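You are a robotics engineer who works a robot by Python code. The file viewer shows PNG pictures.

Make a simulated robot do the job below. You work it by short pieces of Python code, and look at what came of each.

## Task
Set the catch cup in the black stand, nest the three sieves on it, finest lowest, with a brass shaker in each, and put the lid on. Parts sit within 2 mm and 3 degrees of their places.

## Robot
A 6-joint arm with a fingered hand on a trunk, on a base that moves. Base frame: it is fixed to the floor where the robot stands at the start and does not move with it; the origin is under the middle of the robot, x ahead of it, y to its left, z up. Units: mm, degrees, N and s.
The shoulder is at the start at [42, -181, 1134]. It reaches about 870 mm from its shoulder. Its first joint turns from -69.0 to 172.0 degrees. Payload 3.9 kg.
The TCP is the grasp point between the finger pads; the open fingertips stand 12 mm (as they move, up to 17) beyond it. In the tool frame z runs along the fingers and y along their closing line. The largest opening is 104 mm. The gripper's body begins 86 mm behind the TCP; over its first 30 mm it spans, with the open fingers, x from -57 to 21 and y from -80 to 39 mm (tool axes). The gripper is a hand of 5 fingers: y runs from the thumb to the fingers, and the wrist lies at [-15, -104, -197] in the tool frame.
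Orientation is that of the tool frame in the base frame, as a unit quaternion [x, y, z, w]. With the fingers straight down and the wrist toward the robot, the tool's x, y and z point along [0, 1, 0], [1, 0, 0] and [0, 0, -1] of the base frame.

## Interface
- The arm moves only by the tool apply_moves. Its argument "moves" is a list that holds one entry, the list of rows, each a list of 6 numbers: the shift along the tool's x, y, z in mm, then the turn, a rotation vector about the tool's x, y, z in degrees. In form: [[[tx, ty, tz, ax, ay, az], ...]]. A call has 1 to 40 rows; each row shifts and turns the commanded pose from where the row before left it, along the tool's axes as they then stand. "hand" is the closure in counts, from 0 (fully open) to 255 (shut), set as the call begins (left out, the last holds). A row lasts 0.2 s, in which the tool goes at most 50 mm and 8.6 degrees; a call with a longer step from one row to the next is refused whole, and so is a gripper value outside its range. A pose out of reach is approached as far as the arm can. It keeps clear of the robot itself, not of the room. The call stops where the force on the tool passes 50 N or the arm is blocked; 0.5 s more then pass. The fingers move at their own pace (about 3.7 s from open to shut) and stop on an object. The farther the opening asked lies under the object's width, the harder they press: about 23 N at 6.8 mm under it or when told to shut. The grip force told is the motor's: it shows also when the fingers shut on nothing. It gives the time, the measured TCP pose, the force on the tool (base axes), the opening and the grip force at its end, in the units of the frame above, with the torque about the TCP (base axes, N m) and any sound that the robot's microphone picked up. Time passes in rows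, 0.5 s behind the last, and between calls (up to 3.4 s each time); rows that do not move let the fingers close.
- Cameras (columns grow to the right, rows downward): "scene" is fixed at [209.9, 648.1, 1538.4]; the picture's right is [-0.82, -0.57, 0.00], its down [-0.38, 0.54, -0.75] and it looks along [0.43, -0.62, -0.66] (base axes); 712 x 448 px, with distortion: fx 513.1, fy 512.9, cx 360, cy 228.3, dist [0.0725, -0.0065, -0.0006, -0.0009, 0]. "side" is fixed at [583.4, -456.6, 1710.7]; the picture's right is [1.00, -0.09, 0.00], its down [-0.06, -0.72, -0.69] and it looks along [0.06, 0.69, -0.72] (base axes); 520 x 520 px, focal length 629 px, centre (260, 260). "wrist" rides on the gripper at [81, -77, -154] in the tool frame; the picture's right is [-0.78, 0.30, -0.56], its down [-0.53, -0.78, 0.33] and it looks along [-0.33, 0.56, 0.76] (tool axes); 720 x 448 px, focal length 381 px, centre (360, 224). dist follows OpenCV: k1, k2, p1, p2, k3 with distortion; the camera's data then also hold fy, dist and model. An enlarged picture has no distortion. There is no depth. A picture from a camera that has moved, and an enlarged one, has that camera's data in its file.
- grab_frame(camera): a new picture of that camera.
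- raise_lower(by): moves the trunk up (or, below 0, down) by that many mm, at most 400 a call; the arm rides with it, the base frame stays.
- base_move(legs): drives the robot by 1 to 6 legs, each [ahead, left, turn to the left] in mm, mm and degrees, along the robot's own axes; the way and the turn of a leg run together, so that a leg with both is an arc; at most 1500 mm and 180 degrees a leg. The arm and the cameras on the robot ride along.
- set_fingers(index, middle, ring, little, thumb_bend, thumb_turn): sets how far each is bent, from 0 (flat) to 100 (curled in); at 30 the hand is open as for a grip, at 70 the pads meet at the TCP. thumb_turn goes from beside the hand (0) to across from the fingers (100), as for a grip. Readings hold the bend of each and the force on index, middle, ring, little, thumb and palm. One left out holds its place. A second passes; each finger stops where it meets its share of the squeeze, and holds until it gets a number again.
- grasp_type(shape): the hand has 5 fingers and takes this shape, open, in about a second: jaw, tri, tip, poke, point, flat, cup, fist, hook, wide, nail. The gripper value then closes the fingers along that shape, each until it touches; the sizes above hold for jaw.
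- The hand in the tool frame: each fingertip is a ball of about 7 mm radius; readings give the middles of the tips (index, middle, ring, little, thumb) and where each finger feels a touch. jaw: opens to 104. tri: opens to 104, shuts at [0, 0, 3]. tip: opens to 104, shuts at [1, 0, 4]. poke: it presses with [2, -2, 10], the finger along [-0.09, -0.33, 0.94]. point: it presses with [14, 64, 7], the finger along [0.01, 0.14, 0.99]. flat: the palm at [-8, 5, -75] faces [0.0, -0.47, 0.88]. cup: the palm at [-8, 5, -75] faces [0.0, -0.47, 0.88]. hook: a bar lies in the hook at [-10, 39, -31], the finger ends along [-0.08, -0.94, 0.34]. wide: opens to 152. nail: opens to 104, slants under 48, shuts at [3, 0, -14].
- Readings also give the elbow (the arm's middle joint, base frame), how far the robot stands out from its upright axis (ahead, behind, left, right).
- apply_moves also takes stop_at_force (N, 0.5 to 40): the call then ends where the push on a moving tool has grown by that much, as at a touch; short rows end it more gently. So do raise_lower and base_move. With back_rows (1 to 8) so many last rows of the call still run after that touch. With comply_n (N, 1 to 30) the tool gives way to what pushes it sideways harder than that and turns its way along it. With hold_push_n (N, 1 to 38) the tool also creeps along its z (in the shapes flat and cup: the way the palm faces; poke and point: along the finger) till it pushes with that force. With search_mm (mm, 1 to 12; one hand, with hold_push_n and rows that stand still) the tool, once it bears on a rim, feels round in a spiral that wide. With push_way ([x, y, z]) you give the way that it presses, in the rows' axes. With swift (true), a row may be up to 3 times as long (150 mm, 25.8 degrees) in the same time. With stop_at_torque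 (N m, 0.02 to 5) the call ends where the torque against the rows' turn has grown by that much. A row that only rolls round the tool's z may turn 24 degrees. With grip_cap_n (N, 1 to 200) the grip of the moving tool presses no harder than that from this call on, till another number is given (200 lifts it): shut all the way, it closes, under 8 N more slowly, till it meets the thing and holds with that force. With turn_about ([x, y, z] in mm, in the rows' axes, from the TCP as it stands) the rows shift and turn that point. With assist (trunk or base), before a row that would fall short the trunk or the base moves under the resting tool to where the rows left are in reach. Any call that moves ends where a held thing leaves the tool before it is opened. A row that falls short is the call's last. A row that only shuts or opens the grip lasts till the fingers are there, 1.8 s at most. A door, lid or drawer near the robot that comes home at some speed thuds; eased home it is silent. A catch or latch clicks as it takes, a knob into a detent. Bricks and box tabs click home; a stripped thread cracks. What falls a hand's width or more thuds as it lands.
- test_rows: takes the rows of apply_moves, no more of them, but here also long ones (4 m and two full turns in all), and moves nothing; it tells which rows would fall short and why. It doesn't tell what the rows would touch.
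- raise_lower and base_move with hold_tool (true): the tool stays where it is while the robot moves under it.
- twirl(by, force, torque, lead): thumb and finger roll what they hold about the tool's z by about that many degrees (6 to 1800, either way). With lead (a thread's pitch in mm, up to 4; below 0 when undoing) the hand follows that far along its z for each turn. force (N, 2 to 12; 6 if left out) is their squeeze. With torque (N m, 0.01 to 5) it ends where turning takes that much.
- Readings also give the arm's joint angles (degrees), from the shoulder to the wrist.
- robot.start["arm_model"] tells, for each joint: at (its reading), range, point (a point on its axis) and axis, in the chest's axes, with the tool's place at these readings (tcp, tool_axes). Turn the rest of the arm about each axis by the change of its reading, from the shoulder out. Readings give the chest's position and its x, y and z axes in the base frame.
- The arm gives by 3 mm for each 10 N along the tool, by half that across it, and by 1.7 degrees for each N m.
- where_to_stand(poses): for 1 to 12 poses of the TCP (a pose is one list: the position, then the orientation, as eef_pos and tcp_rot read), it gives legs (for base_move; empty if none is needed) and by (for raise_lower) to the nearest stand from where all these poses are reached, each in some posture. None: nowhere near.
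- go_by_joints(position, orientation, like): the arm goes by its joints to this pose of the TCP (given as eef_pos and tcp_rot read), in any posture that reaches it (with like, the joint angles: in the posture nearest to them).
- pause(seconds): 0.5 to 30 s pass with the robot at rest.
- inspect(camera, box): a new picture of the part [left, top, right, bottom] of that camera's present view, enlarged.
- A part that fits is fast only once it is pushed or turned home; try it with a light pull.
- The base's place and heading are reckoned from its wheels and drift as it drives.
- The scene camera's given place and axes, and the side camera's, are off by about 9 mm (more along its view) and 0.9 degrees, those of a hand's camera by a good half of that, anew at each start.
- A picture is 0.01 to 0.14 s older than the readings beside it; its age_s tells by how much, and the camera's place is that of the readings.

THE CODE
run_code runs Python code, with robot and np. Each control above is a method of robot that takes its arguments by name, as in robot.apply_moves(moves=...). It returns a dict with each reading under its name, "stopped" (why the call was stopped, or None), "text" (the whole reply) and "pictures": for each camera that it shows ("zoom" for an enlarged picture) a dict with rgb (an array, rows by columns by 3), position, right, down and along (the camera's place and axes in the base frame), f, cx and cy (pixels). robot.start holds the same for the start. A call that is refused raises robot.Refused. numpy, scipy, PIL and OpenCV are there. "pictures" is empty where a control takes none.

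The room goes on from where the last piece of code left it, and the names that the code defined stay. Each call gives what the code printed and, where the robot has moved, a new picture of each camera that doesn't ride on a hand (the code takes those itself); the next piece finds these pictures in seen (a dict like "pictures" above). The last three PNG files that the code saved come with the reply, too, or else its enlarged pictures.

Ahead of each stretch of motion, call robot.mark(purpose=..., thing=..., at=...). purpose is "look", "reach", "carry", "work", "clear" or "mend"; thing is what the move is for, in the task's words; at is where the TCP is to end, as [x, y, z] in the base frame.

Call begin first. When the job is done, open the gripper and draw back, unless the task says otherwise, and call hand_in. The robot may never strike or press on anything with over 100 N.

Request:
begin()

```text
The code runs in /workdir/runs/start0.
time_s: 0.0
eef_pos: [488.2, -285.3, 1064.4]
tcp_rot: [0.707, 0.707, 0.0, -0.001]
contact_force: [-1.1, -0.1, 0.6]
wrist_torque: [0.01, 0.0, 0.02]
opening: 103.8
gripper_force: 0.0
shape: jaw
bend: [30.0, 30.0, 30.0, 30.0, 30.0, 97.0]
finger forces: [0.0, 0.0, 0.0, 0.0, 0.1, 0.0]
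fingertips: [[6.0, 58.6, 2.6], [-12.2, 59.0, 3.6], [-28.5, 59.3, 0.8], [-43.3, 56.3, -18.6], [0.2, -58.9, 1.8]]
joint angles: [-0.3, 146.7, 0.0, 129.9, 91.8, -23.3, 63.4]
elbow: [105.6, -362.2, 1405.3]
trunk travel left (down, up): [-243.0, 214.0]
robot x, y, heading: [1.6, -3.9, -0.1]
stands out: [564.0, 284.0, 284.0, 442.0]
chest position: [3.3, -3.7, 1137.0]
chest axes: [[0.9926, 0.0004, -0.1215], [0.0, 1.0, 0.0029], [0.1215, -0.0029, 0.9926]]
at 0 s; pictures: scene, side
```

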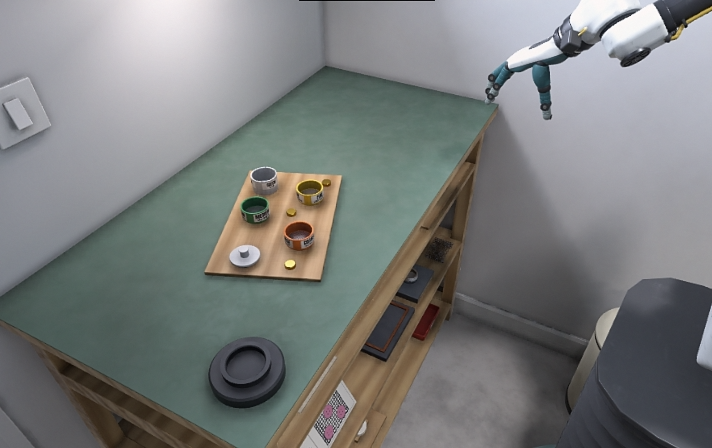

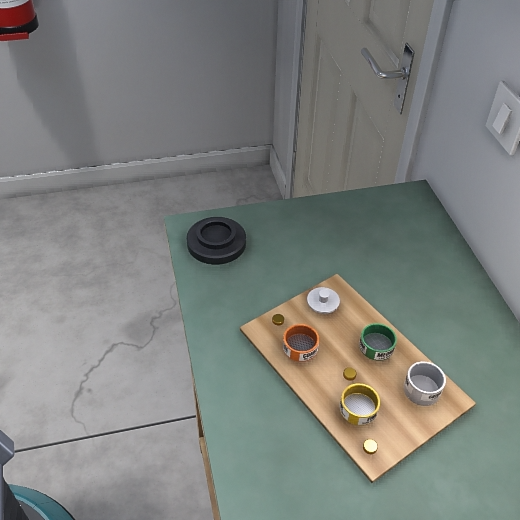

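```python
import numpy as np, cv2
from PIL import Image
print(robot.start.keys())
print(robot.start['arm_model'])
for k,v in robot.start['pictures'].items():
    print(k,{a:b for a,b in v.items() if a!='rgb'})
r=robot.inspect(camera='side',box=[230,260,490,490])
z=r['pictures']['zoom']; print({a:b for a,b in z.items() if a!='rgb'}, z['rgb'].shape)
Image.fromarray(z['rgb']).save('a.png')
r=robot.inspect(camera='scene',box=[195,155,355,290])
z=r['pictures']['zoom']; print({a:b for a,b in z.items() if a!='rgb'}, z['rgb'].shape)
Image.fromarray(z['rgb']).save('b.png')
```

```text
dict_keys(['stopped', 'text', 'time_s', 'eef_pos', 'tcp_rot', 'contact_force', 'wrist_torque', 'opening', 'gripper_force', 'shape', 'bend', 'finger forces', 'fingertips', 'joint angles', 'elbow', 'trunk travel left (down, up)', 'robot x, y, heading', 'stands out', 'chest position', 'chest axes', 'pictures', 'arm_model'])
{'at': [-0.25, 146.71, 0.0, 129.9, 91.78, -23.26, 63.4], 'range': [[-66.0, 170.0], [-23.0, 147.0], [0.0, 0.0], [2.0, 144.0], [-164.0, 164.0], [-115.0, 115.0], [-172.0, 172.0]], 'point': [[38.5, -108.3, 1.3], [38.5, -178.0, 1.5], [38.7, -232.2, 84.6], [69.2, -358.8, 278.5], [162.6, -337.4, 245.3], [360.1, -292.7, 172.5], [398.3, -292.9, 133.0]], 'axis': [[-0.0004, -1.0, 0.0029], [-1.0, 0.0004, 0.0032], [0.0, 0.0, 0.0], [0.0021, 0.8375, 0.5465], [0.7655, 0.3503, -0.5397], [0.643, -0.4453, 0.623], [0.6945, -0.0036, -0.7194]], 'slides': [False, False, False, False, False, False, False], 'tcp': [487.8, -278.6, -10.6], 'tool_axes': [[0.0005, 1.0, -0.0045], [0.9926, 0.0, 0.1217], [0.1217, -0.0045, -0.9926]]}
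scene {'position': array([ 209.9,  648.1, 1538.4]), 'right': array([-0.8217, -0.57  ,  0.    ]), 'down': array([-0.3773,  0.5439, -0.7495]), 'along': array([ 0.4272, -0.6159, -0.662 ]), 'f': 513.1, 'cx': 360.0, 'cy': 228.3, 'fy': 512.9, 'dist': array([ 0.0725, -0.0065, -0.0006, -0.0009,  0.    ]), 'model': 'radial', 'age_s': 0.038}
wrist {'position': array([ 410.6, -202.9, 1218.4]), 'right': array([ 0.2956, -0.7774,  0.5552]), 'down': array([-0.7782, -0.533 , -0.332 ]), 'along': array([ 0.5541, -0.334 , -0.7626]), 'f': 380.7, 'cx': 360.0, 'cy': 224.0, 'age_s': 0.04}
side {'position': array([ 583.4, -456.6, 1710.7]), 'right': array([ 0.9963, -0.0863,  0.    ]), 'down': array([-0.0622, -0.7187, -0.6925]), 'along': array([ 0.0597,  0.6899, -0.7214]), 'f': 629.1, 'cx': 260.0, 'cy': 260.0, 'age_s': 0.04}
{'position': array([ 583.4, -456.6, 1710.7]), 'right': array([ 0.9963, -0.0863,  0.    ]), 'down': array([-0.0622, -0.7187, -0.6925]), 'along': array([ 0.0597,  0.6899, -0.7214]), 'f': 1258.2, 'cx': 60.0, 'cy': 30.0, 'age_s': 0.04} (520, 520, 3)
{'position': array([ 209.9,  648.1, 1538.4]), 'right': array([-0.8217, -0.57  ,  0.    ]), 'down': array([-0.3773,  0.5439, -0.7495]), 'along': array([ 0.4272, -0.6159, -0.662 ]), 'f': 1708.5, 'cx': 636.7, 'cy': 243.5, 'age_s': 0.038} (449, 712, 3)
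at 0 s; pictures: a.png, b.png
```

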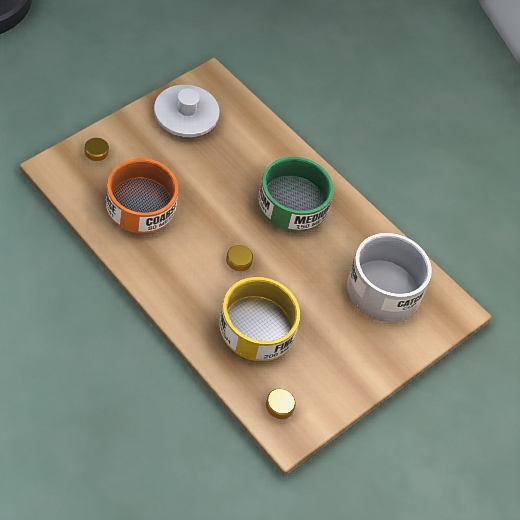

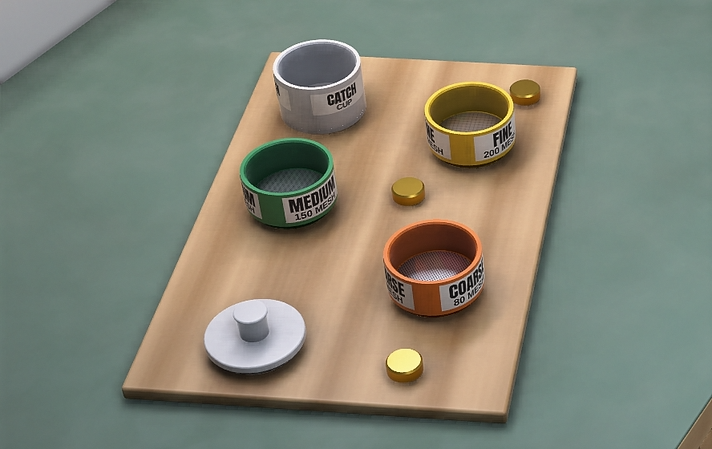

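```python
Z={}
def zoom(cam,box,name):
    r=robot.inspect(camera=cam,box=box); z=r['pictures']['zoom']; Z[name]=z
    Image.fromarray(z['rgb']).save(name+'.png'); return z
zoom('scene',[187,330,307,415],'sc_stand')
zoom('side',[176,200,256,280],'sd_stand')
w=robot.grab_frame(camera='wrist')['pictures']['wrist']; Image.fromarray(w['rgb']).save('w.png')
```

```text
at 0 s; pictures: sc_stand.png, sd_stand.png, w.png
```

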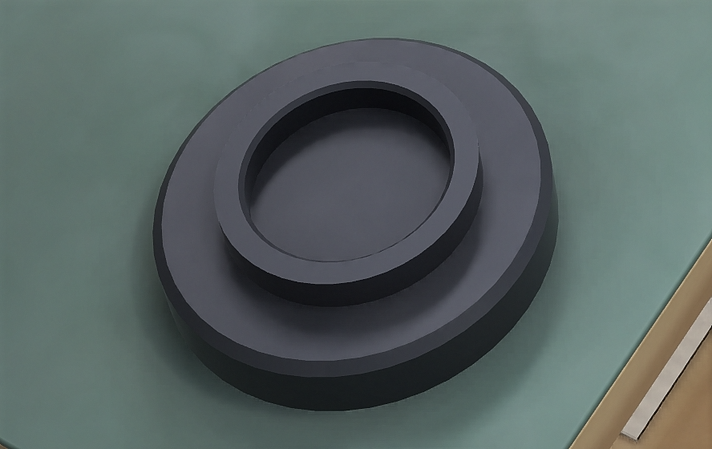

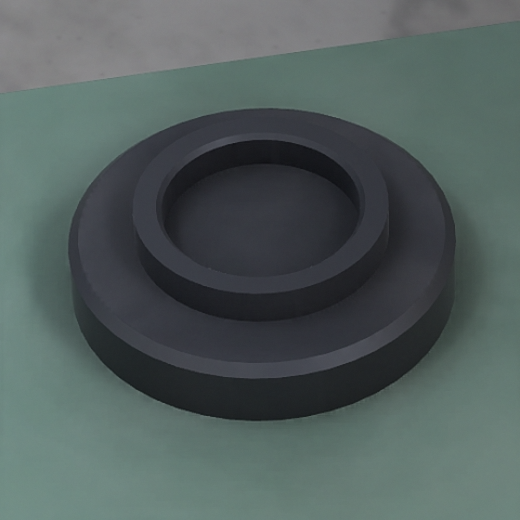

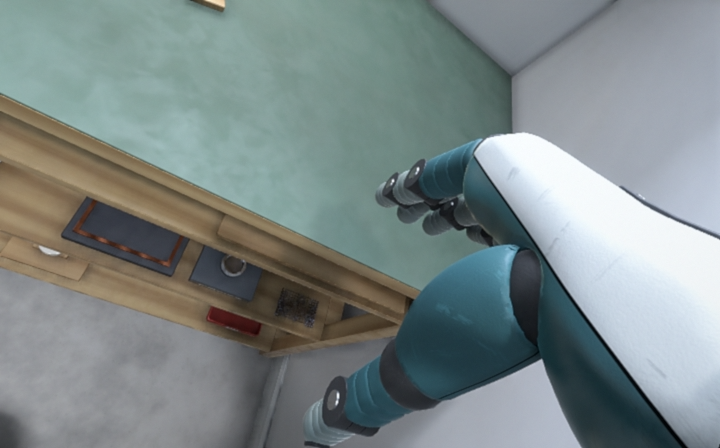

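```python
sd={'cup':(425,383),'fine':(360,403),'med':(378,341),'coarse':(301,342),'lid':(323,300),'s1':(278,319),'s2':(350,373),'s3':(370,446)}
sc={'cup':(264,180),'fine':(310,192),'med':(255,209),'coarse':(298,235),'lid':(245,256),'s1':(290,264),'s2':(291,212),'s3':(327,183)}
for k in sd:
    x,y=sd[k]; zoom('side',[x-35,y-35,x+35,y+35],'sd_'+k)
    x,y=sc[k]; zoom('scene',[x-40,y-25,x+40,y+25],'sc_'+k)
def mosaic(names,cols,fn,scale=1):
    ims=[Z[n]['rgb'] for n in names]
    h=max(i.shape[0] for i in ims); w=max(i.shape[1] for i in ims)
    rows=(len(ims)+cols-1)//cols
    M=np.zeros((rows*h,cols*w,3),np.uint8)
    for i,im in enumerate(ims):
        M[(i//cols)*h:(i//cols)*h+im.shape[0],(i%cols)*w:(i%cols)*w+im.shape[1]]=im
    Image.fromarray(M).save(fn)
mosaic(['sd_cup','sd_fine','sd_med','sd_coarse','sd_lid','sd_s1'],3,'m1.png')
mosaic(['sc_cup','sc_fine','sc_med','sc_coarse'],2,'m2.png')
mosaic(['sc_lid','sc_s1','sc_s2','sc_s3'],2,'m3.png')
```

```text
at 0 s; pictures: m1.png, m2.png, m3.png
```

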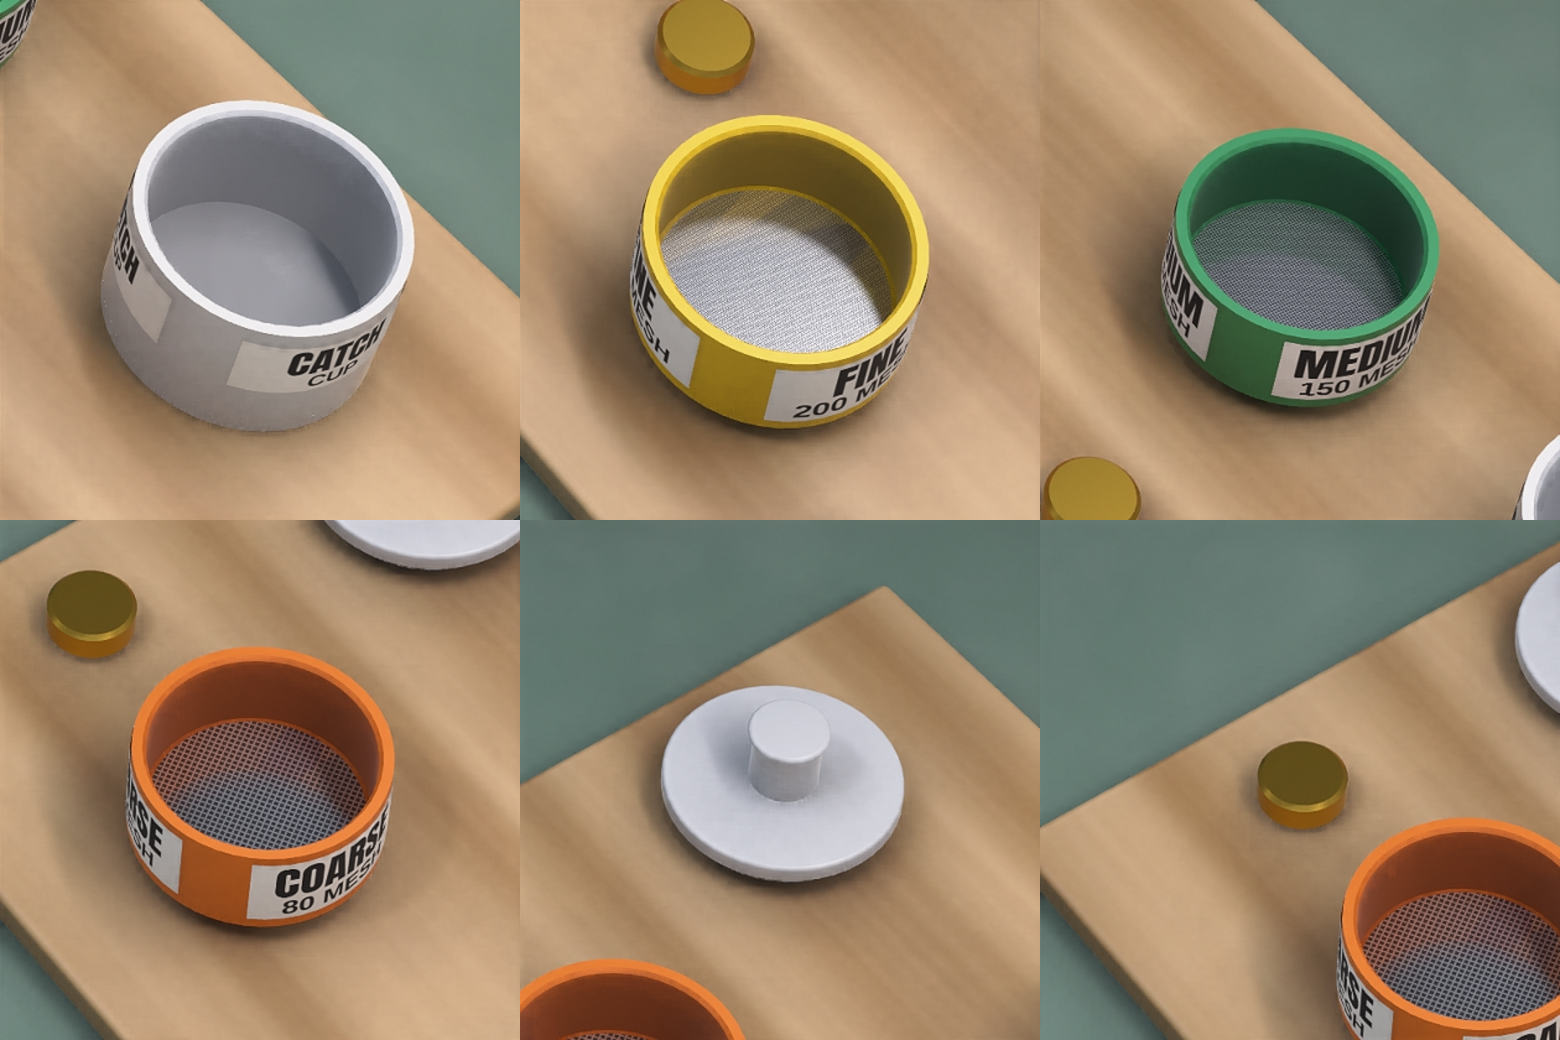

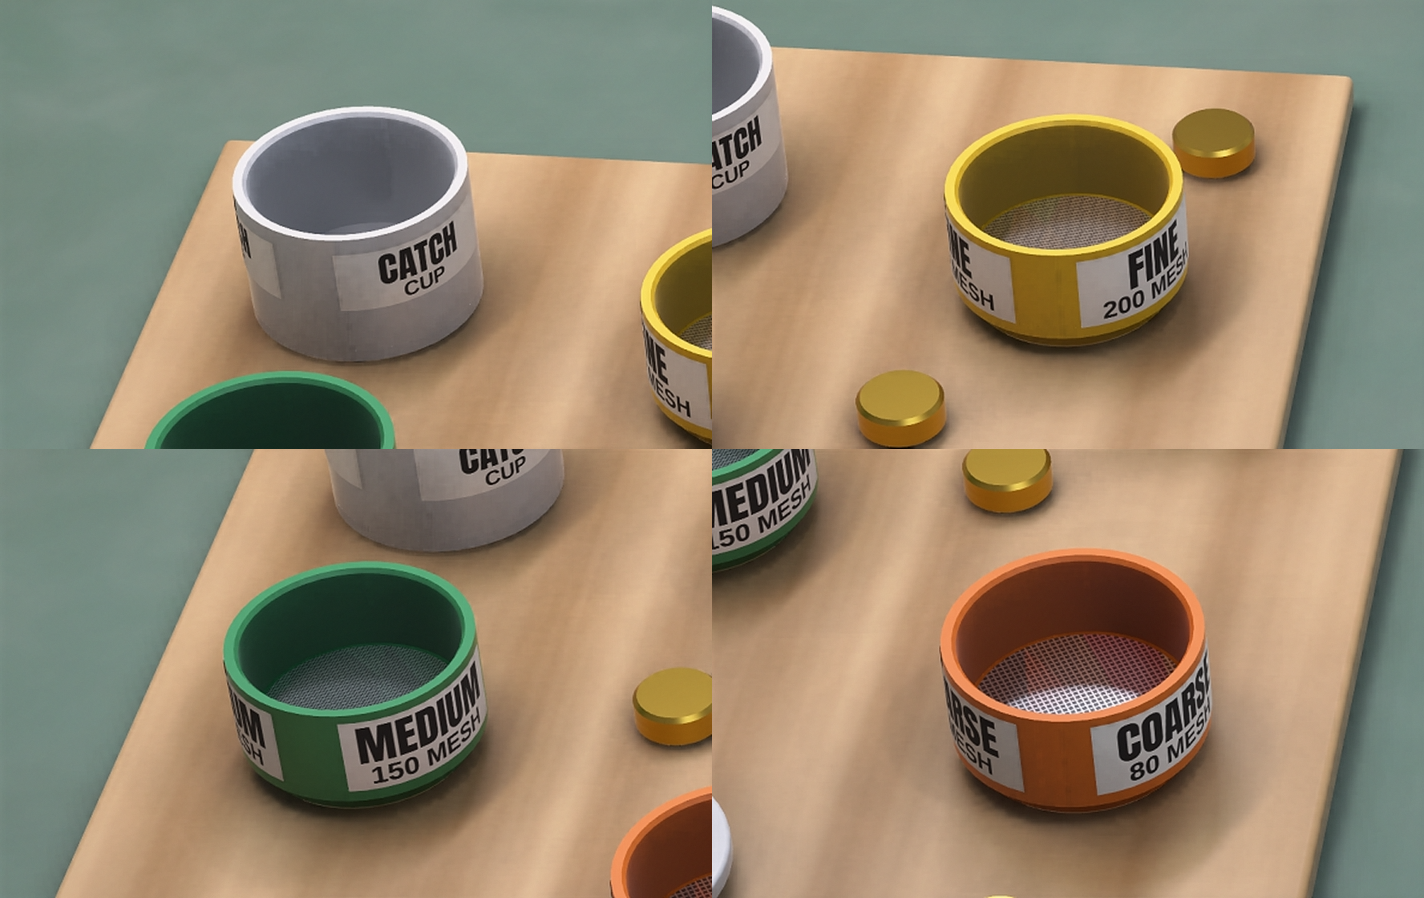

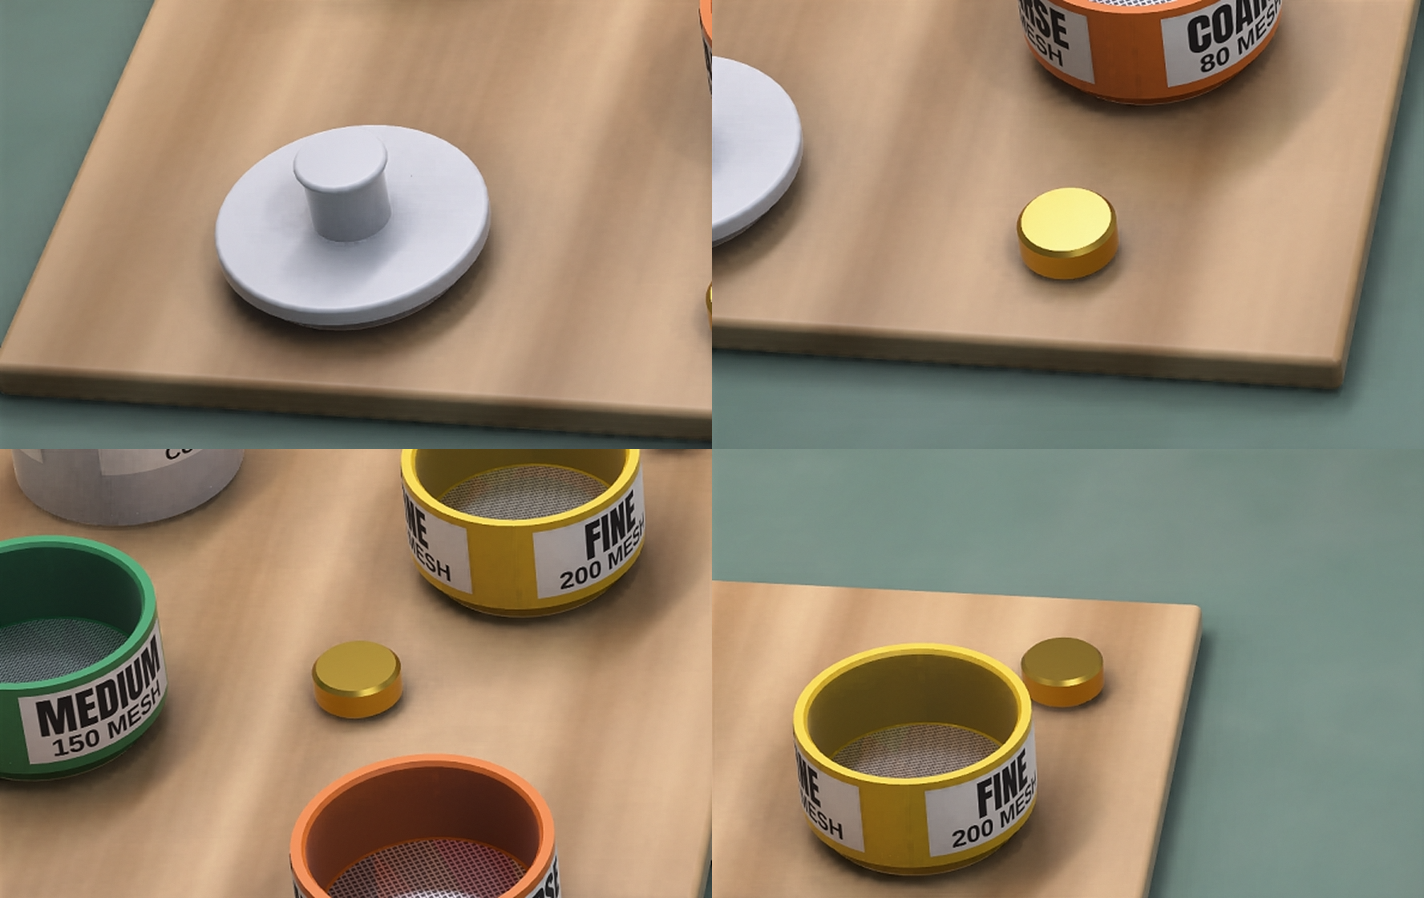

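```python
from scipy.optimize import least_squares
from scipy.spatial.transform import Rotation as Rot
from scipy import ndimage as ndi
def camR(c): return np.array([c['right'],c['down'],c['along']],float)
def ray(c,u,v):
    d=np.array([(u-c['cx'])/c['f'],(v-c['cy'])/c.get('fy',c['f']),1.0])
    if 'dist' in c and c.get('dist') is not None:
        K=np.array([[c['f'],0,c['cx']],[0,c.get('fy',c['f']),c['cy']],[0,0,1]])
        p=cv2.undistortPoints(np.array([[[u,v]]],float),K,np.array(c['dist'],float))[0,0]; d=np.array([p[0],p[1],1])
    d=camR(c).T@d; return np.array(c['position'],float),d/np.linalg.norm(d)
def proj(c,P):
    P=np.atleast_2d(P); q=(P-np.array(c['position']))@camR(c).T
    x=q[:,0]/q[:,2]; y=q[:,1]/q[:,2]
    if 'dist' in c and c.get('dist') is not None:
        k1,k2,p1,p2,k3=c['dist']; r2=x*x+y*y; s=1+k1*r2+k2*r2*r2+k3*r2**3
        x,y=x*s+2*p1*x*y+p2*(r2+2*x*x), y*s+p1*(r2+2*y*y)+2*p2*x*y
    return np.stack([c['f']*x+c['cx'],c.get('fy',c['f'])*y+c['cy']],1)
def tri(*rays):
    A=np.zeros((3,3));b=np.zeros(3)
    for o,d in rays:
        M=np.eye(3)-np.outer(d,d);A+=M;b+=M@o
    P=np.linalg.solve(A,b)
    return P,[round(float(np.linalg.norm(np.cross(P-o,d))),1) for o,d in rays]
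def onz(c,u,v,z):
    o,d=ray(c,u,v); return o+d*(z-o[2])/d[2]
np.set_printoptions(precision=1,suppress=True,linewidth=160)
pts={'cup':((273,218),(350,173)),'fine':((786-520,240),(1064-712,185)),'med':((1307-1040,236),(349,642-449)),'coarse':((263,756-520),(1073-712,636-449)),'lid':((789-520,730-520),(340,160)),'s1':((1302-1040,772-520),(1067-712,219))}
for k,(a,b) in pts.items(): print(k,tri(ray(Z['sd_'+k],*a),ray(Z['sc_'+k],*b)))
print('stand',tri(ray(Z['sd_stand'],260,205),ray(Z['sc_stand'],346,171)))
S=robot.start['pictures']
for a,b in [((240,327),(321,279)),((337,274),(205,272)),((475,403),(250,171)),((373,480),(342,175)),((427,180),(0,320))]:
    print(tri(ray(S['side'],*a),ray(S['scene'],*b)))
mosaic(['sd_s2','sd_s3'],2,'m1.png')
```

```text
cup (array([875.1,  42.1, 914.1]), [0.7, 0.7])
fine (array([772.3,  16.6, 907.5]), [0.5, 0.5])
med (array([822.5, 124.5, 909.1]), [0.4, 0.4])
coarse (array([701.7, 133.4, 910.1]), [2.0, 2.0])
lid (array([752.1, 224.8, 908.9]), [1.6, 1.6])
s1 (array([672.4, 193.3, 891.5]), [2.7, 2.7])
stand (array([579.4, 391.4, 911. ]), [5.0, 5.0])
(array([608.6, 186.1, 883.8]), [3.3, 3.3])
(array([786.7, 288.3, 884.4]), [1.3, 1.3])
(array([948.2,  13.9, 877.1]), [1.4, 1.4])
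(array([770.9, -90.6, 876.9]), [0.2, 0.2])
(array([1010.3,  535.9,  867.5]), [15.0, 15.0])
at 0 s; pictures: m1.png
```

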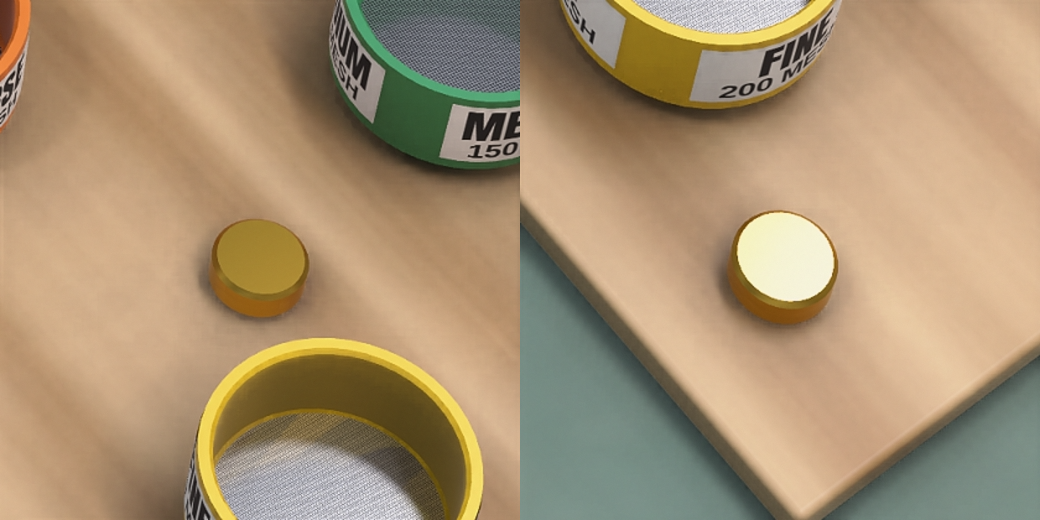

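```python
def circ(C,r,a,n=None):
    P=np.stack([r*np.cos(a),r*np.sin(a),0*a],1)
    if n is not None: P=Rot.from_rotvec([n[0],n[1],0]).apply(P)
    return P+np.array(C)
def edges_ell(z,uv,nrm,w=5,sign=0,thr=3,sig=0.8):
    im=z['rgb'].astype(float); s=np.arange(-w,w+0.01,0.25)
    out=[]
    sm=[ndi.gaussian_filter(im[...,k],sig) for k in range(3)]
    H,W=im.shape[:2]
    for p,n in zip(uv,nrm):
        q=p[None]+s[:,None]*n[None]
        if q[:,0].min()<1 or q[:,1].min()<1 or q[:,0].max()>W-2 or q[:,1].max()>H-2: continue
        pr=np.stack([ndi.map_coordinates(m,[q[:,1]-0.5,q[:,0]-0.5],order=1) for m in sm],1)
        g=ndi.gaussian_filter1d(pr,2,axis=0,order=1,mode='nearest')*4
        m=np.linalg.norm(g,axis=1) if sign==0 else sign*g.sum(1)/1.7
        i=int(np.argmax(m))
        if 0<i<len(s)-1 and m[i]>thr: out.append(q[i])
    return np.array(out).reshape(-1,2)
def edges(z,C,r,w=5,sign=0,a=None,n=None,thr=3):
    if a is None: a=np.linspace(0,2*np.pi,90,endpoint=False)
    uv=proj(z,circ(C,r,a,n)); t=proj(z,circ(C,r,a+0.01,n))-uv; t/=np.linalg.norm(t,axis=1)[:,None]
    nr=np.stack([t[:,1],-t[:,0]],1); c=proj(z,C)[0]
    nr*=np.sign(((uv-c)*nr).sum(1))[:,None]
    return edges_ell(z,uv,nr,w,sign,thr)
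def onzs(c,E,zz):
    d=np.stack([(E[:,0]-c['cx'])/c['f'],(E[:,1]-c['cy'])/c['f'],np.ones(len(E))],1)@camR(c); o=np.array(c['position'])
    return o+d*((zz-o[2])/d[:,2])[:,None]
def fit1(z,C,r,ws=(8,4,2.5),sign=0,a=None,fixr=False):
    C=np.array(C,float)
    for w in ws:
        E=edges(z,C,r,w,sign,a); P=onzs(z,E,C[2])
        s=least_squares(lambda p:np.hypot(P[:,0]-p[0],P[:,1]-p[1])-(r if fixr else p[2]),[C[0],C[1],r],loss='cauchy',f_scale=0.15)
        C[:2]=s.x[:2]; r=s.x[2]
    ok=abs(s.fun)<0.3
    return C,r,E[ok],ok.sum(),s.fun[ok].std()
def draw(z,circles=(),pts=None):
    im=z['rgb'].copy()
    for C,r in circles:
        uv=proj(z,circ(C,r,np.linspace(0,2*np.pi,70)))
        for p in uv: cv2.circle(im,(int(p[0]),int(p[1])),0,(255,0,0),-1)
    if pts is not None:
        for p in pts: cv2.circle(im,(int(p[0]),int(p[1])),1,(0,0,255),-1)
    return im
def mos(ims,cols,fn):
    h=max(i.shape[0] for i in ims); w=max(i.shape[1] for i in ims); rows=(len(ims)+cols-1)//cols
    M=np.zeros((rows*h,cols*w,3),np.uint8)
    for i,im in enumerate(ims): M[(i//cols)*h:(i//cols)*h+im.shape[0],(i%cols)*w:(i%cols)*w+im.shape[1]]=im
    Image.fromarray(M).save(fn)
pts['s2']=((260,257),(357,663-449)); pts['s3']=((785-520,256),(1062-712,658-449)); pts['stand']=((260,205),(346,171))
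z0={'cup':914,'fine':909,'med':909,'coarse':909,'s1':889,'s2':889,'s3':889}
OBS={}; ims={'sd':[],'sc':[]}
for k in z0:
    for j,cm in enumerate(['sd','sc']):
        z=Z[cm+'_'+k]; C=onz(z,*pts[k][j],z0[k])
        C,r,E,n,sdv=fit1(z,C,9 if k[0]=='s' else 27.5,sign=-1 if k[0]!='s' else 0, ws=(8,4,2.5) if k[0]!='s' else (4,3,2))
        OBS[cm+'_'+k]=E; print(k,cm,C,round(r,2),n,round(sdv,2)); ims[cm].append(draw(z,[(C,r)],E))
mos(ims['sd'][:6],3,'m1.png'); mos([ims['sc'][i] for i in (0,2,4,5)],2,'m2.png')
```

```text
cup sd [875.9  43.  914. ] 27.79 90 0.13
cup sc [874.5  41.9 914. ] 26.93 90 0.12
fine sd [771.6  16.1 909. ] 27.83 90 0.12
fine sc [771.9  17.7 909. ] 26.94 89 0.12
med sd [822.8 125.4 909. ] 27.9 44 0.08
med sc [824.1 123.2 909. ] 26.95 58 0.09
coarse sd [700.2 134.2 909. ] 27.85 69 0.1
coarse sc [705.6 131.9 909. ] 27.11 60 0.07
s1 sd [670.3 193.2 889. ] 9.19 74 0.12
s1 sc [677.4 191.9 889. ] 8.82 90 0.04
s2 sd [769.5  77.2 889. ] 9.22 87 0.12
s2 sc [770.7  79.5 889. ] 8.8 85 0.07
s3 sd [775.8 -45.8 889. ] 9.1 90 0.05
s3 sc [773.9 -39.2 889. ] 8.78 66 0.11
at 0 s; pictures: m1.png, m2.png
```

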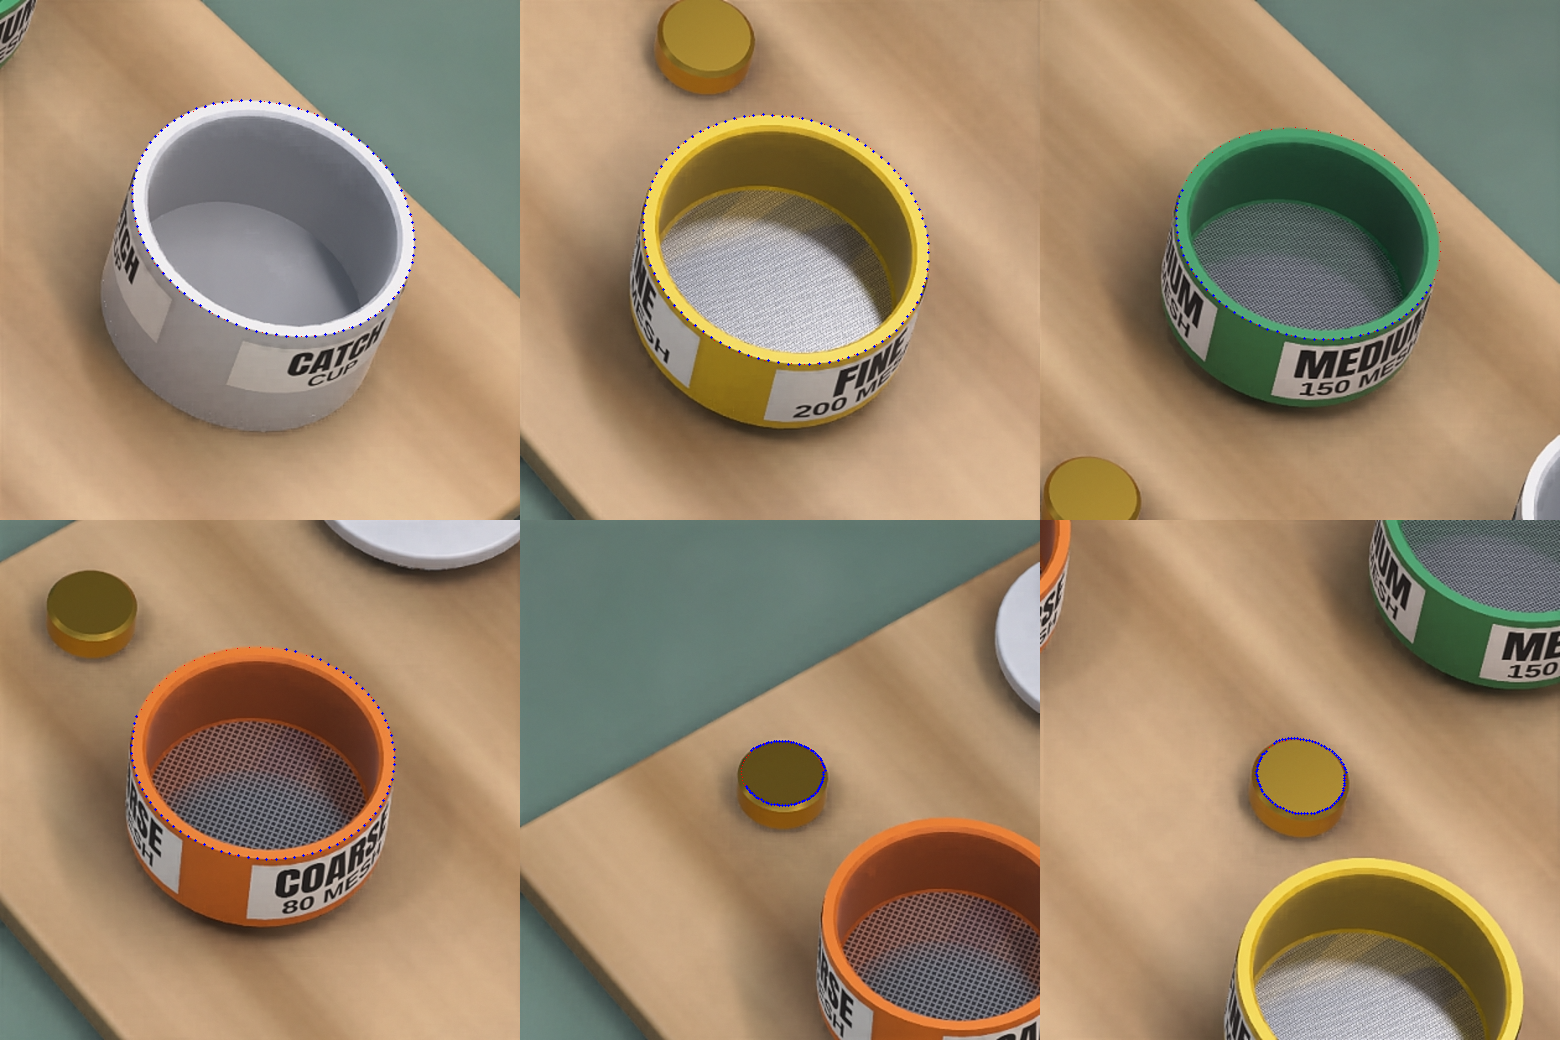

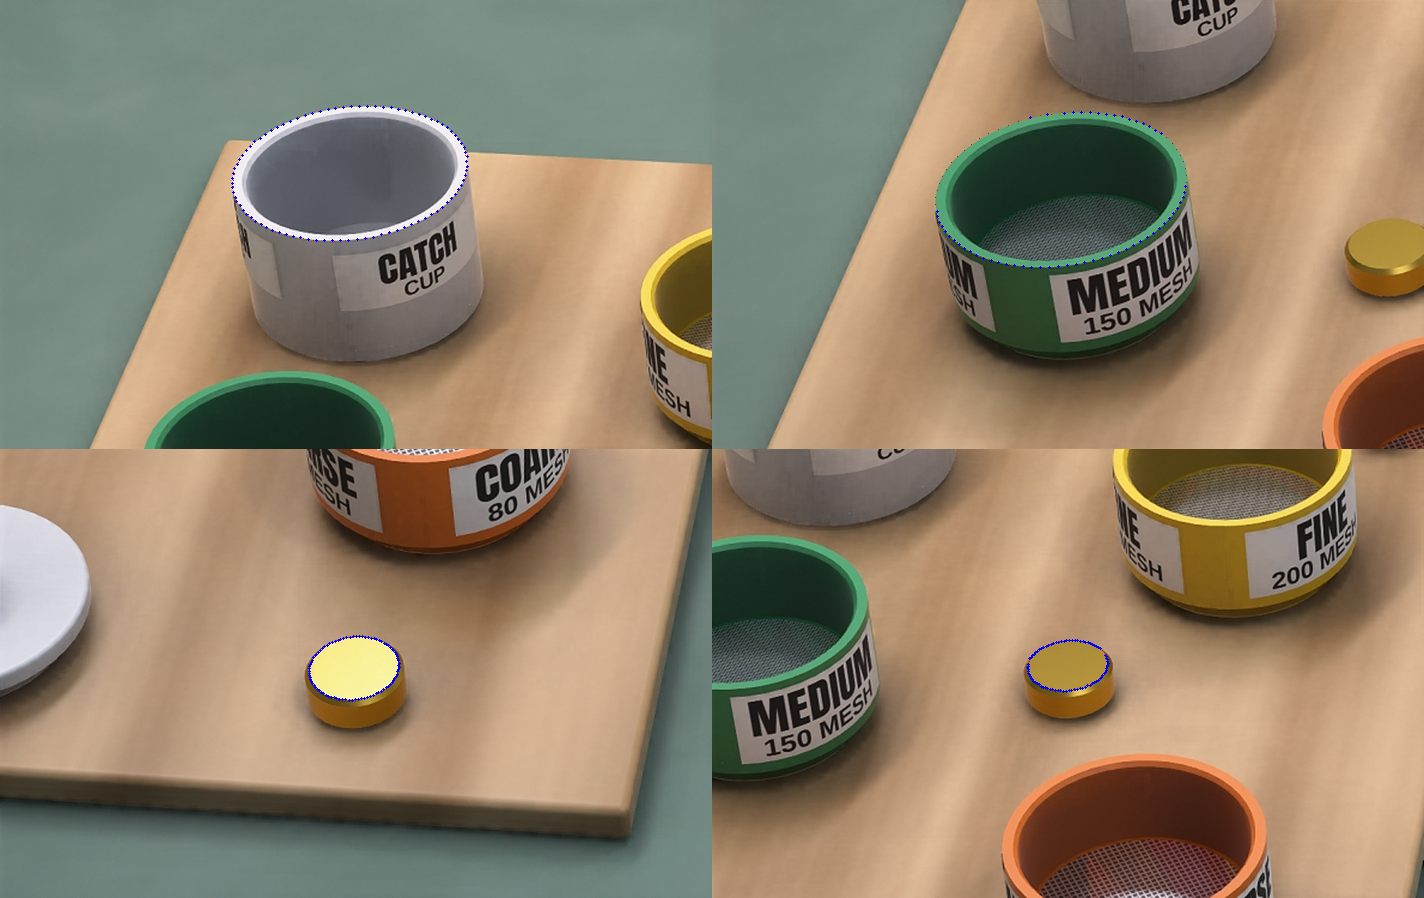

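```python
for k in ['med','coarse']:
    for j,cm in enumerate(['sd','sc']):
        z=Z[cm+'_'+k]; E=OBS[cm+'_'+k]; P=onzs(z,E,909)
        s=least_squares(lambda p:np.hypot(P[:,0]-p[0],P[:,1]-p[1])-p[2],[*P.mean(0)[:2],27])
        C,r,E,n,sdv=fit1(z,[s.x[0],s.x[1],909],s.x[2]-0.1,ws=(3,2.5,2)); OBS[cm+'_'+k]=E; print(k,cm,C,r,n,sdv)
# hand picked points of stand circles -> refine
def fitpts(z,uv,zz):
    P=onzs(z,np.array(uv,float),zz)
    A=np.c_[2*P[:,:2],np.ones(len(P))]; s=np.linalg.lstsq(A,(P[:,:2]**2).sum(1),rcond=None)[0]
    return np.array([s[0],s[1],zz]),np.sqrt(s[2]+s[0]**2+s[1]**2)
ims=[]
for cm,uv in [('sd',[(157,205),(260,133),(364,203),(260,277)]),('sc',[(238,192),(360,81),(455,152),(335,262)])]:
    z=Z[cm+'_stand']; C,r=fitpts(z,uv,905); C,r,E,n,sdv=fit1(z,C,r,ws=(3,2.5,2)); print(cm,C,r,n,sdv); OBS[cm+'_stand']=E
    ims.append(draw(z,[(C,r)],E))
mos([np.clip(i.astype(float)*1.7,0,255).astype(np.uint8) for i in ims],2,'m1.png')
zoom('scene',[470,30,614,130],'sc_hand')
zoom('side',[150,195,200,245],'sd_c1');zoom('side',[400,160,450,210],'sd_c2');zoom('scene',[470,85,520,125],'sc_c3');zoom('scene',[300,50,350,90],'sc_c4')
mosaic(['sd_c1','sd_c2','sc_c3','sc_c4'],2,'m2.png')
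mosaic(['sc_hand'],1,'m3.png');mos([np.clip(i.astype(float)*1.7,0,255).astype(np.uint8) for i in ims],2,'m1.png')
```

```text
med sd [822.5 125.4 909. ] 27.771085019064415 90 0.14112136837627967
med sc [824.  123.2 909. ] 26.93612670798595 90 0.10166493873032587
coarse sd [700.1 134.3 909. ] 27.89663711759325 90 0.12925476282988024
coarse sc [705.5 132.  909. ] 27.00835594791775 90 0.09666608495137122
sd [575.2 394.5 905. ] 29.838004405152333 69 0.1574544683440198
sc [588.6 389.3 905. ] 28.88339208492883 90 0.06110240300074349
at 0 s; pictures: m2.png, m3.png, m1.png
```

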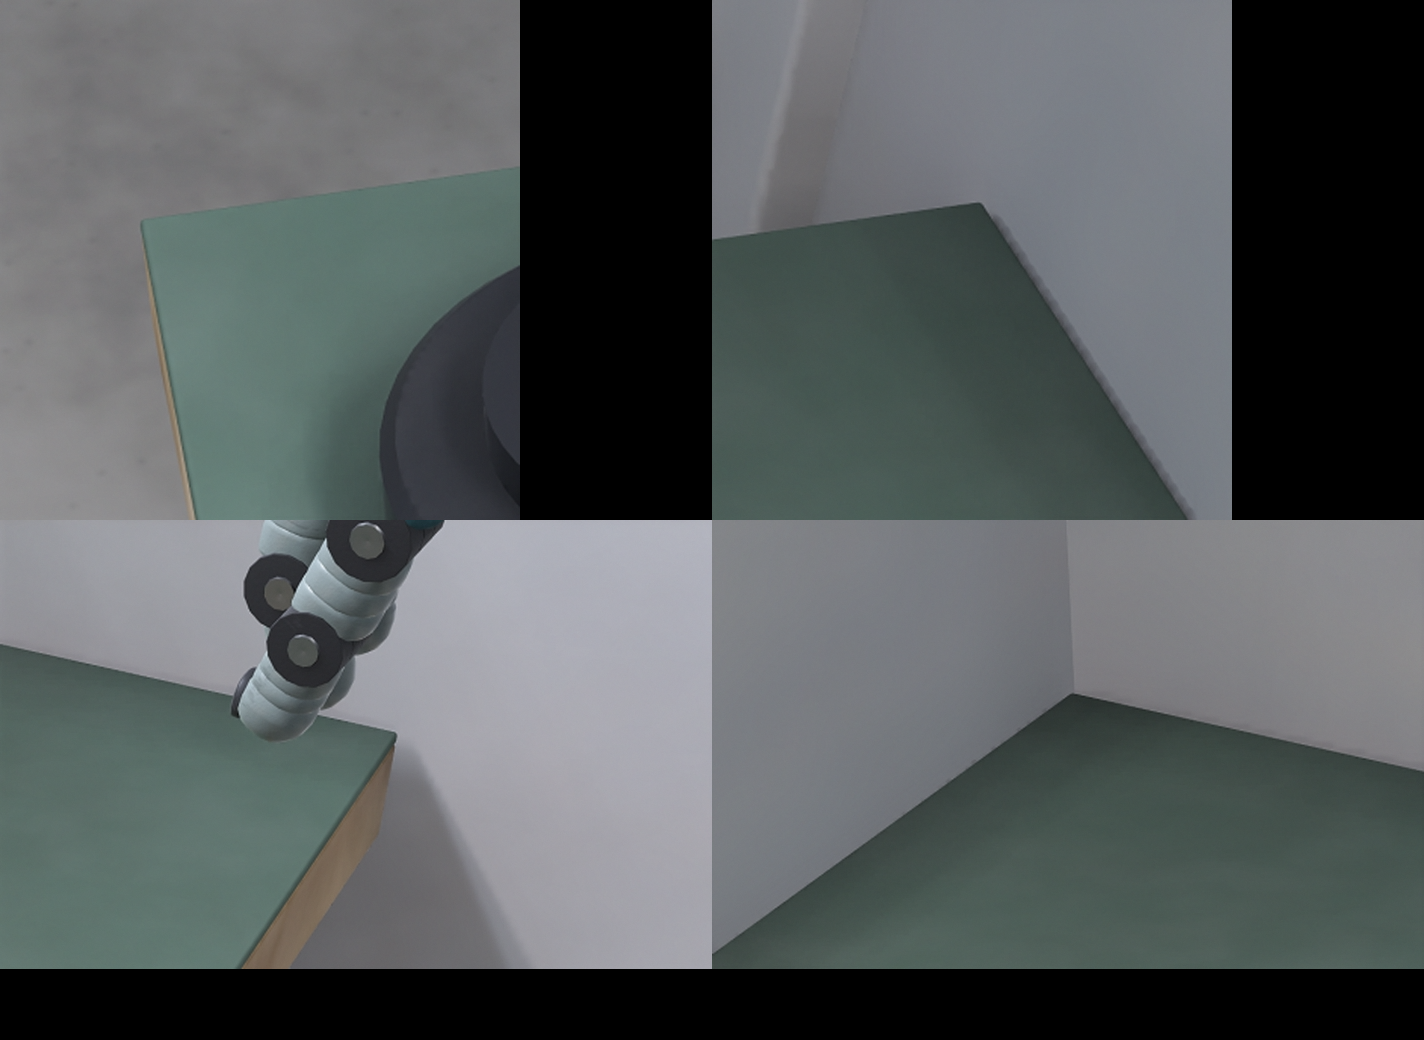

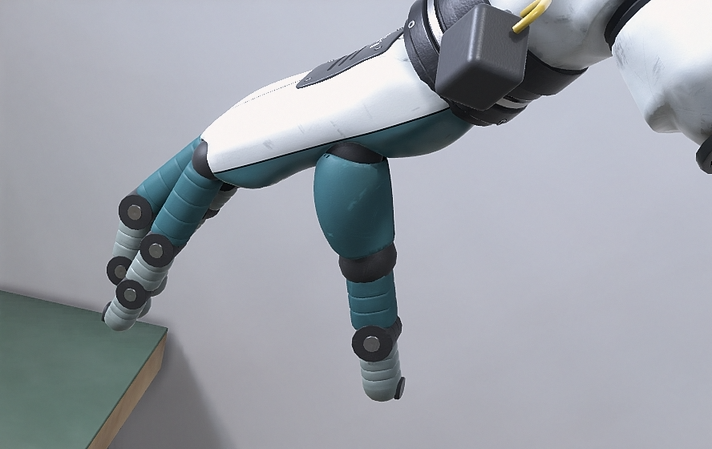

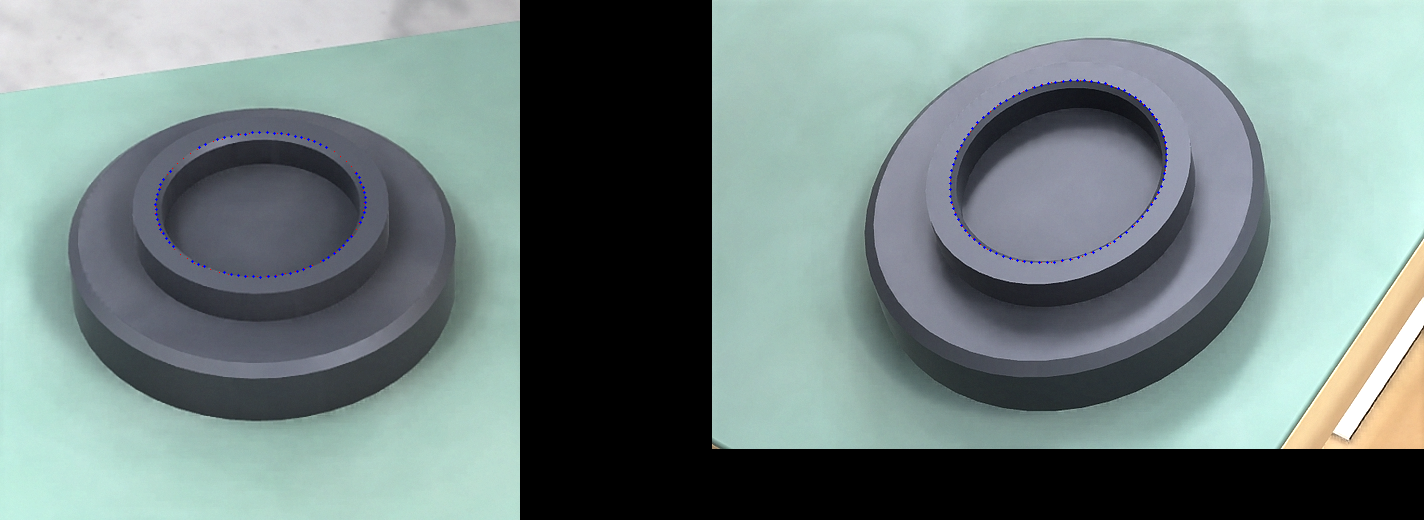

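```python
def corr(c,p):
    c=dict(c); R=camR(c); 
    R=Rot.from_matrix(R).as_matrix()
    c['position']=np.array(c['position'],float)+R.T@p[:3]
    R2=Rot.from_rotvec(np.radians(p[3:6])).as_matrix()@R
    c['right'],c['down'],c['along']=R2; return c
def tool(r): return np.array(r['eef_pos'],float),Rot.from_quat(r['tcp_rot'])
def tipsW(r):
    p,R=tool(r); return p+R.apply(np.array(r['fingertips'],float))
def cres(c,E,C,r):
    P=onzs(c,E,C[2]); return np.hypot(P[:,0]-C[0],P[:,1]-C[1])-r
def pres(c,uv,P):
    o,d=ray(c,*uv); v=np.array(P)-o; v=v-d*(v@d); return v
def solve(par,fun,**kw):
    ks=list(par); sz=[np.size(par[k]) for k in ks]; off=np.r_[0,np.cumsum(sz)]
    un=lambda x:{k:(x[off[i]:off[i+1]] if sz[i]>1 else x[off[i]]) for i,k in enumerate(ks)}
    s=least_squares(lambda x:np.concatenate([np.ravel(a) for a in fun(un(x))]),np.concatenate([np.ravel(par[k]) for k in ks]).astype(float),x_scale='jac',**kw)
    cov=np.linalg.pinv(s.jac.T@s.jac)
    return un(s.x),un(np.sqrt(np.diag(cov))),s
par={'sd':np.zeros(6),'sc':np.zeros(6),'wr':np.zeros(6),'cup':[875,42],'fine':[772,17],'med':[823,124],'coarse':[703,133],'s1':[673,192],'s2':[770,78],'s3':[775,-42],'stand':[580,391],'zcup':914,'zs':909,'zsh':889,'zst':905,'r':27.4,'rsh':9,'rst':29.4,'tab':[490,1010,-700,530,0,870]}
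T0=tipsW(robot.start)
def base_res(p):
    out=[]
    for cm in ['sd','sc']:
        out+=[p[cm]/np.array([6,6,12,.6,.6,.6])]
        for k in ['cup','fine','med','coarse','s1','s2','s3','stand']:
            zz,rr={'cup':('zcup','r'),'stand':('zst','rst')}.get(k,('zsh','rsh') if k[0]=='s' else ('zs','r'))
            out.append(cres(corr(Z[cm+'_'+k],p[cm]),OBS[cm+'_'+k],[*p[k],p[zz]],p[rr])/0.6)
    out.append(p['wr']/np.array([3.5,3.5,7,.35,.35,.35]))
    x0,x1,y0,y1,a,zt=p['tab']; Rz=Rot.from_euler('z',a,degrees=True)
    for n,uv,P in [('sd_c1',(140,220),(x0,y1,zt)),('sd_c2',(981-712,202),(x1,y1,zt)),('sc_c3',(398,733-520),(x0,y0,zt)),('sc_c4',(1073-712,693-520),(x1,y0,zt))]:
        out.append(pres(corr(Z[n],p[n[:2]]),uv,Rz.apply(P))/0.8)
    out.append(pres(corr(S['wrist'],p['wr']),(512,76),Rz.apply((x1,y0,zt)))/3)
    out.append(pres(corr(Z['sc_c3'],p['sc']),(278,707-520),T0[0])/1.5)
    out.append(pres(corr(Z['sc_hand'],p['sc']),(381,384),T0[4])/1.5)
    return out
B,sg,s=solve(par,base_res)
np.set_printoptions(precision=2)
for k in B: print(k,np.round(B[k],2),np.round(sg[k],2))
print(s.cost,len(s.fun),s.fun[-21:])
```

```text
sd [-0.22 -0.28  0.9   0.03 -1.17  0.12] [3.62 4.51 7.16 0.11 0.19 0.21]
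sc [ 2.19 -8.68 -9.39 -0.56  0.41  0.16] [4.56 2.45 7.62 0.06 0.2  0.19]
wr [-1.25  0.36  2.53  0.08  0.21  0.05] [3.22 3.37 6.39 0.31 0.27 0.34]
cup [891.47  33.04] [5.43 4.93]
fine [787.87   7.39] [4.48 4.78]
med [839.76 115.18] [5.04 4.79]
coarse [718.52 124.06] [4.03 4.58]
s1 [690.45 183.83] [3.94 4.6 ]
s2 [787.37  69.02] [4.54 4.71]
s3 [792.15 -52.73] [4.49 4.96]
stand [598.68 383.73] [3.92 5.16]
zcup 926.28 4.24
zs 920.22 4.28
zsh 898.32 4.47
zst 912.55 4.4
r 27.54 0.27
rsh 9.05 0.09
rst 29.45 0.29
tab [ 555.08 1102.21 -694.1   395.23    7.36  885.41] [ 2.41  8.16 15.29  8.83  0.33  6.96]
15.627340721822394 1409 [ 0.18 -0.04 -0.07 -0.11  0.05  0.   -0.16 -0.1   0.09  0.11  0.06  0.06 -0.07  0.14 -0.32 -0.03 -0.06  0.1   0.   -0.04  0.08]
at 0 s; pictures: none, as the robot has not moved
```

```python
def CZ(n): return corr(Z[n],B[n[:2]])
def prof(n,xy,uv):
    # fit r,z of a circle on the known axis through picked points
    c=CZ(n); E=np.array(uv,float)
    s=least_squares(lambda p:cres(c,E,[xy[0],xy[1],p[1]],p[0]),[20,900]); return np.round(s.x,1)
def zat(n,xy,uv,r,z0=890):
    c=CZ(n); E=np.array([uv],float)
    s=least_squares(lambda p:cres(c,E,[xy[0],xy[1],p[0]],r),[z0]); return round(s.x[0],1)
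print('cup bottom',zat('sd_cup',B['cup'],(260,432),27.5),zat('sc_cup',B['cup'],(355,361),27.5))
print('cup floor',zat('sd_cup',B['cup'],(220,202),24.5))
print('fine band bottom',zat('sd_fine',B['fine'],(790-520,428),27.5),'mesh',zat('sd_fine',B['fine'],(760-520,186),24.5),zat('sc_fine',B['fine'],(1080-712,193),24.5))
print('shaker bottom',zat('sc_s1',B['s1'],(1065-712,279),10),zat('sd_s2',B['s2'],(262,318),10))
print('stand floor',zat('sc_stand',B['stand'],(370,108),28,900),'stand bottom',zat('sc_stand',B['stand'],(335,411),55,880))
zoom('scene',[280,217,316,253],'sc_x1');zoom('scene',[226,240,264,272],'sc_x2');zoom('scene',[280,256,300,272],'sc_x3')
for n,f in [('sc_x1','m1'),('sc_x2','m2'),('sc_x3','m3')]:
    im=Z[n]['rgb']; Image.fromarray(im).resize((im.shape[1]*2,im.shape[0]*2),Image.BICUBIC).save(f+'.png')
```

```text
cup bottom 890.9 891.3
cup floor 894.1
fine band bottom 896.2 mesh 899.2 899.4
shaker bottom 891.4 890.7
stand floor 901.7 stand bottom 881.9
at 0 s; pictures: m1.png, m2.png, m3.png
```

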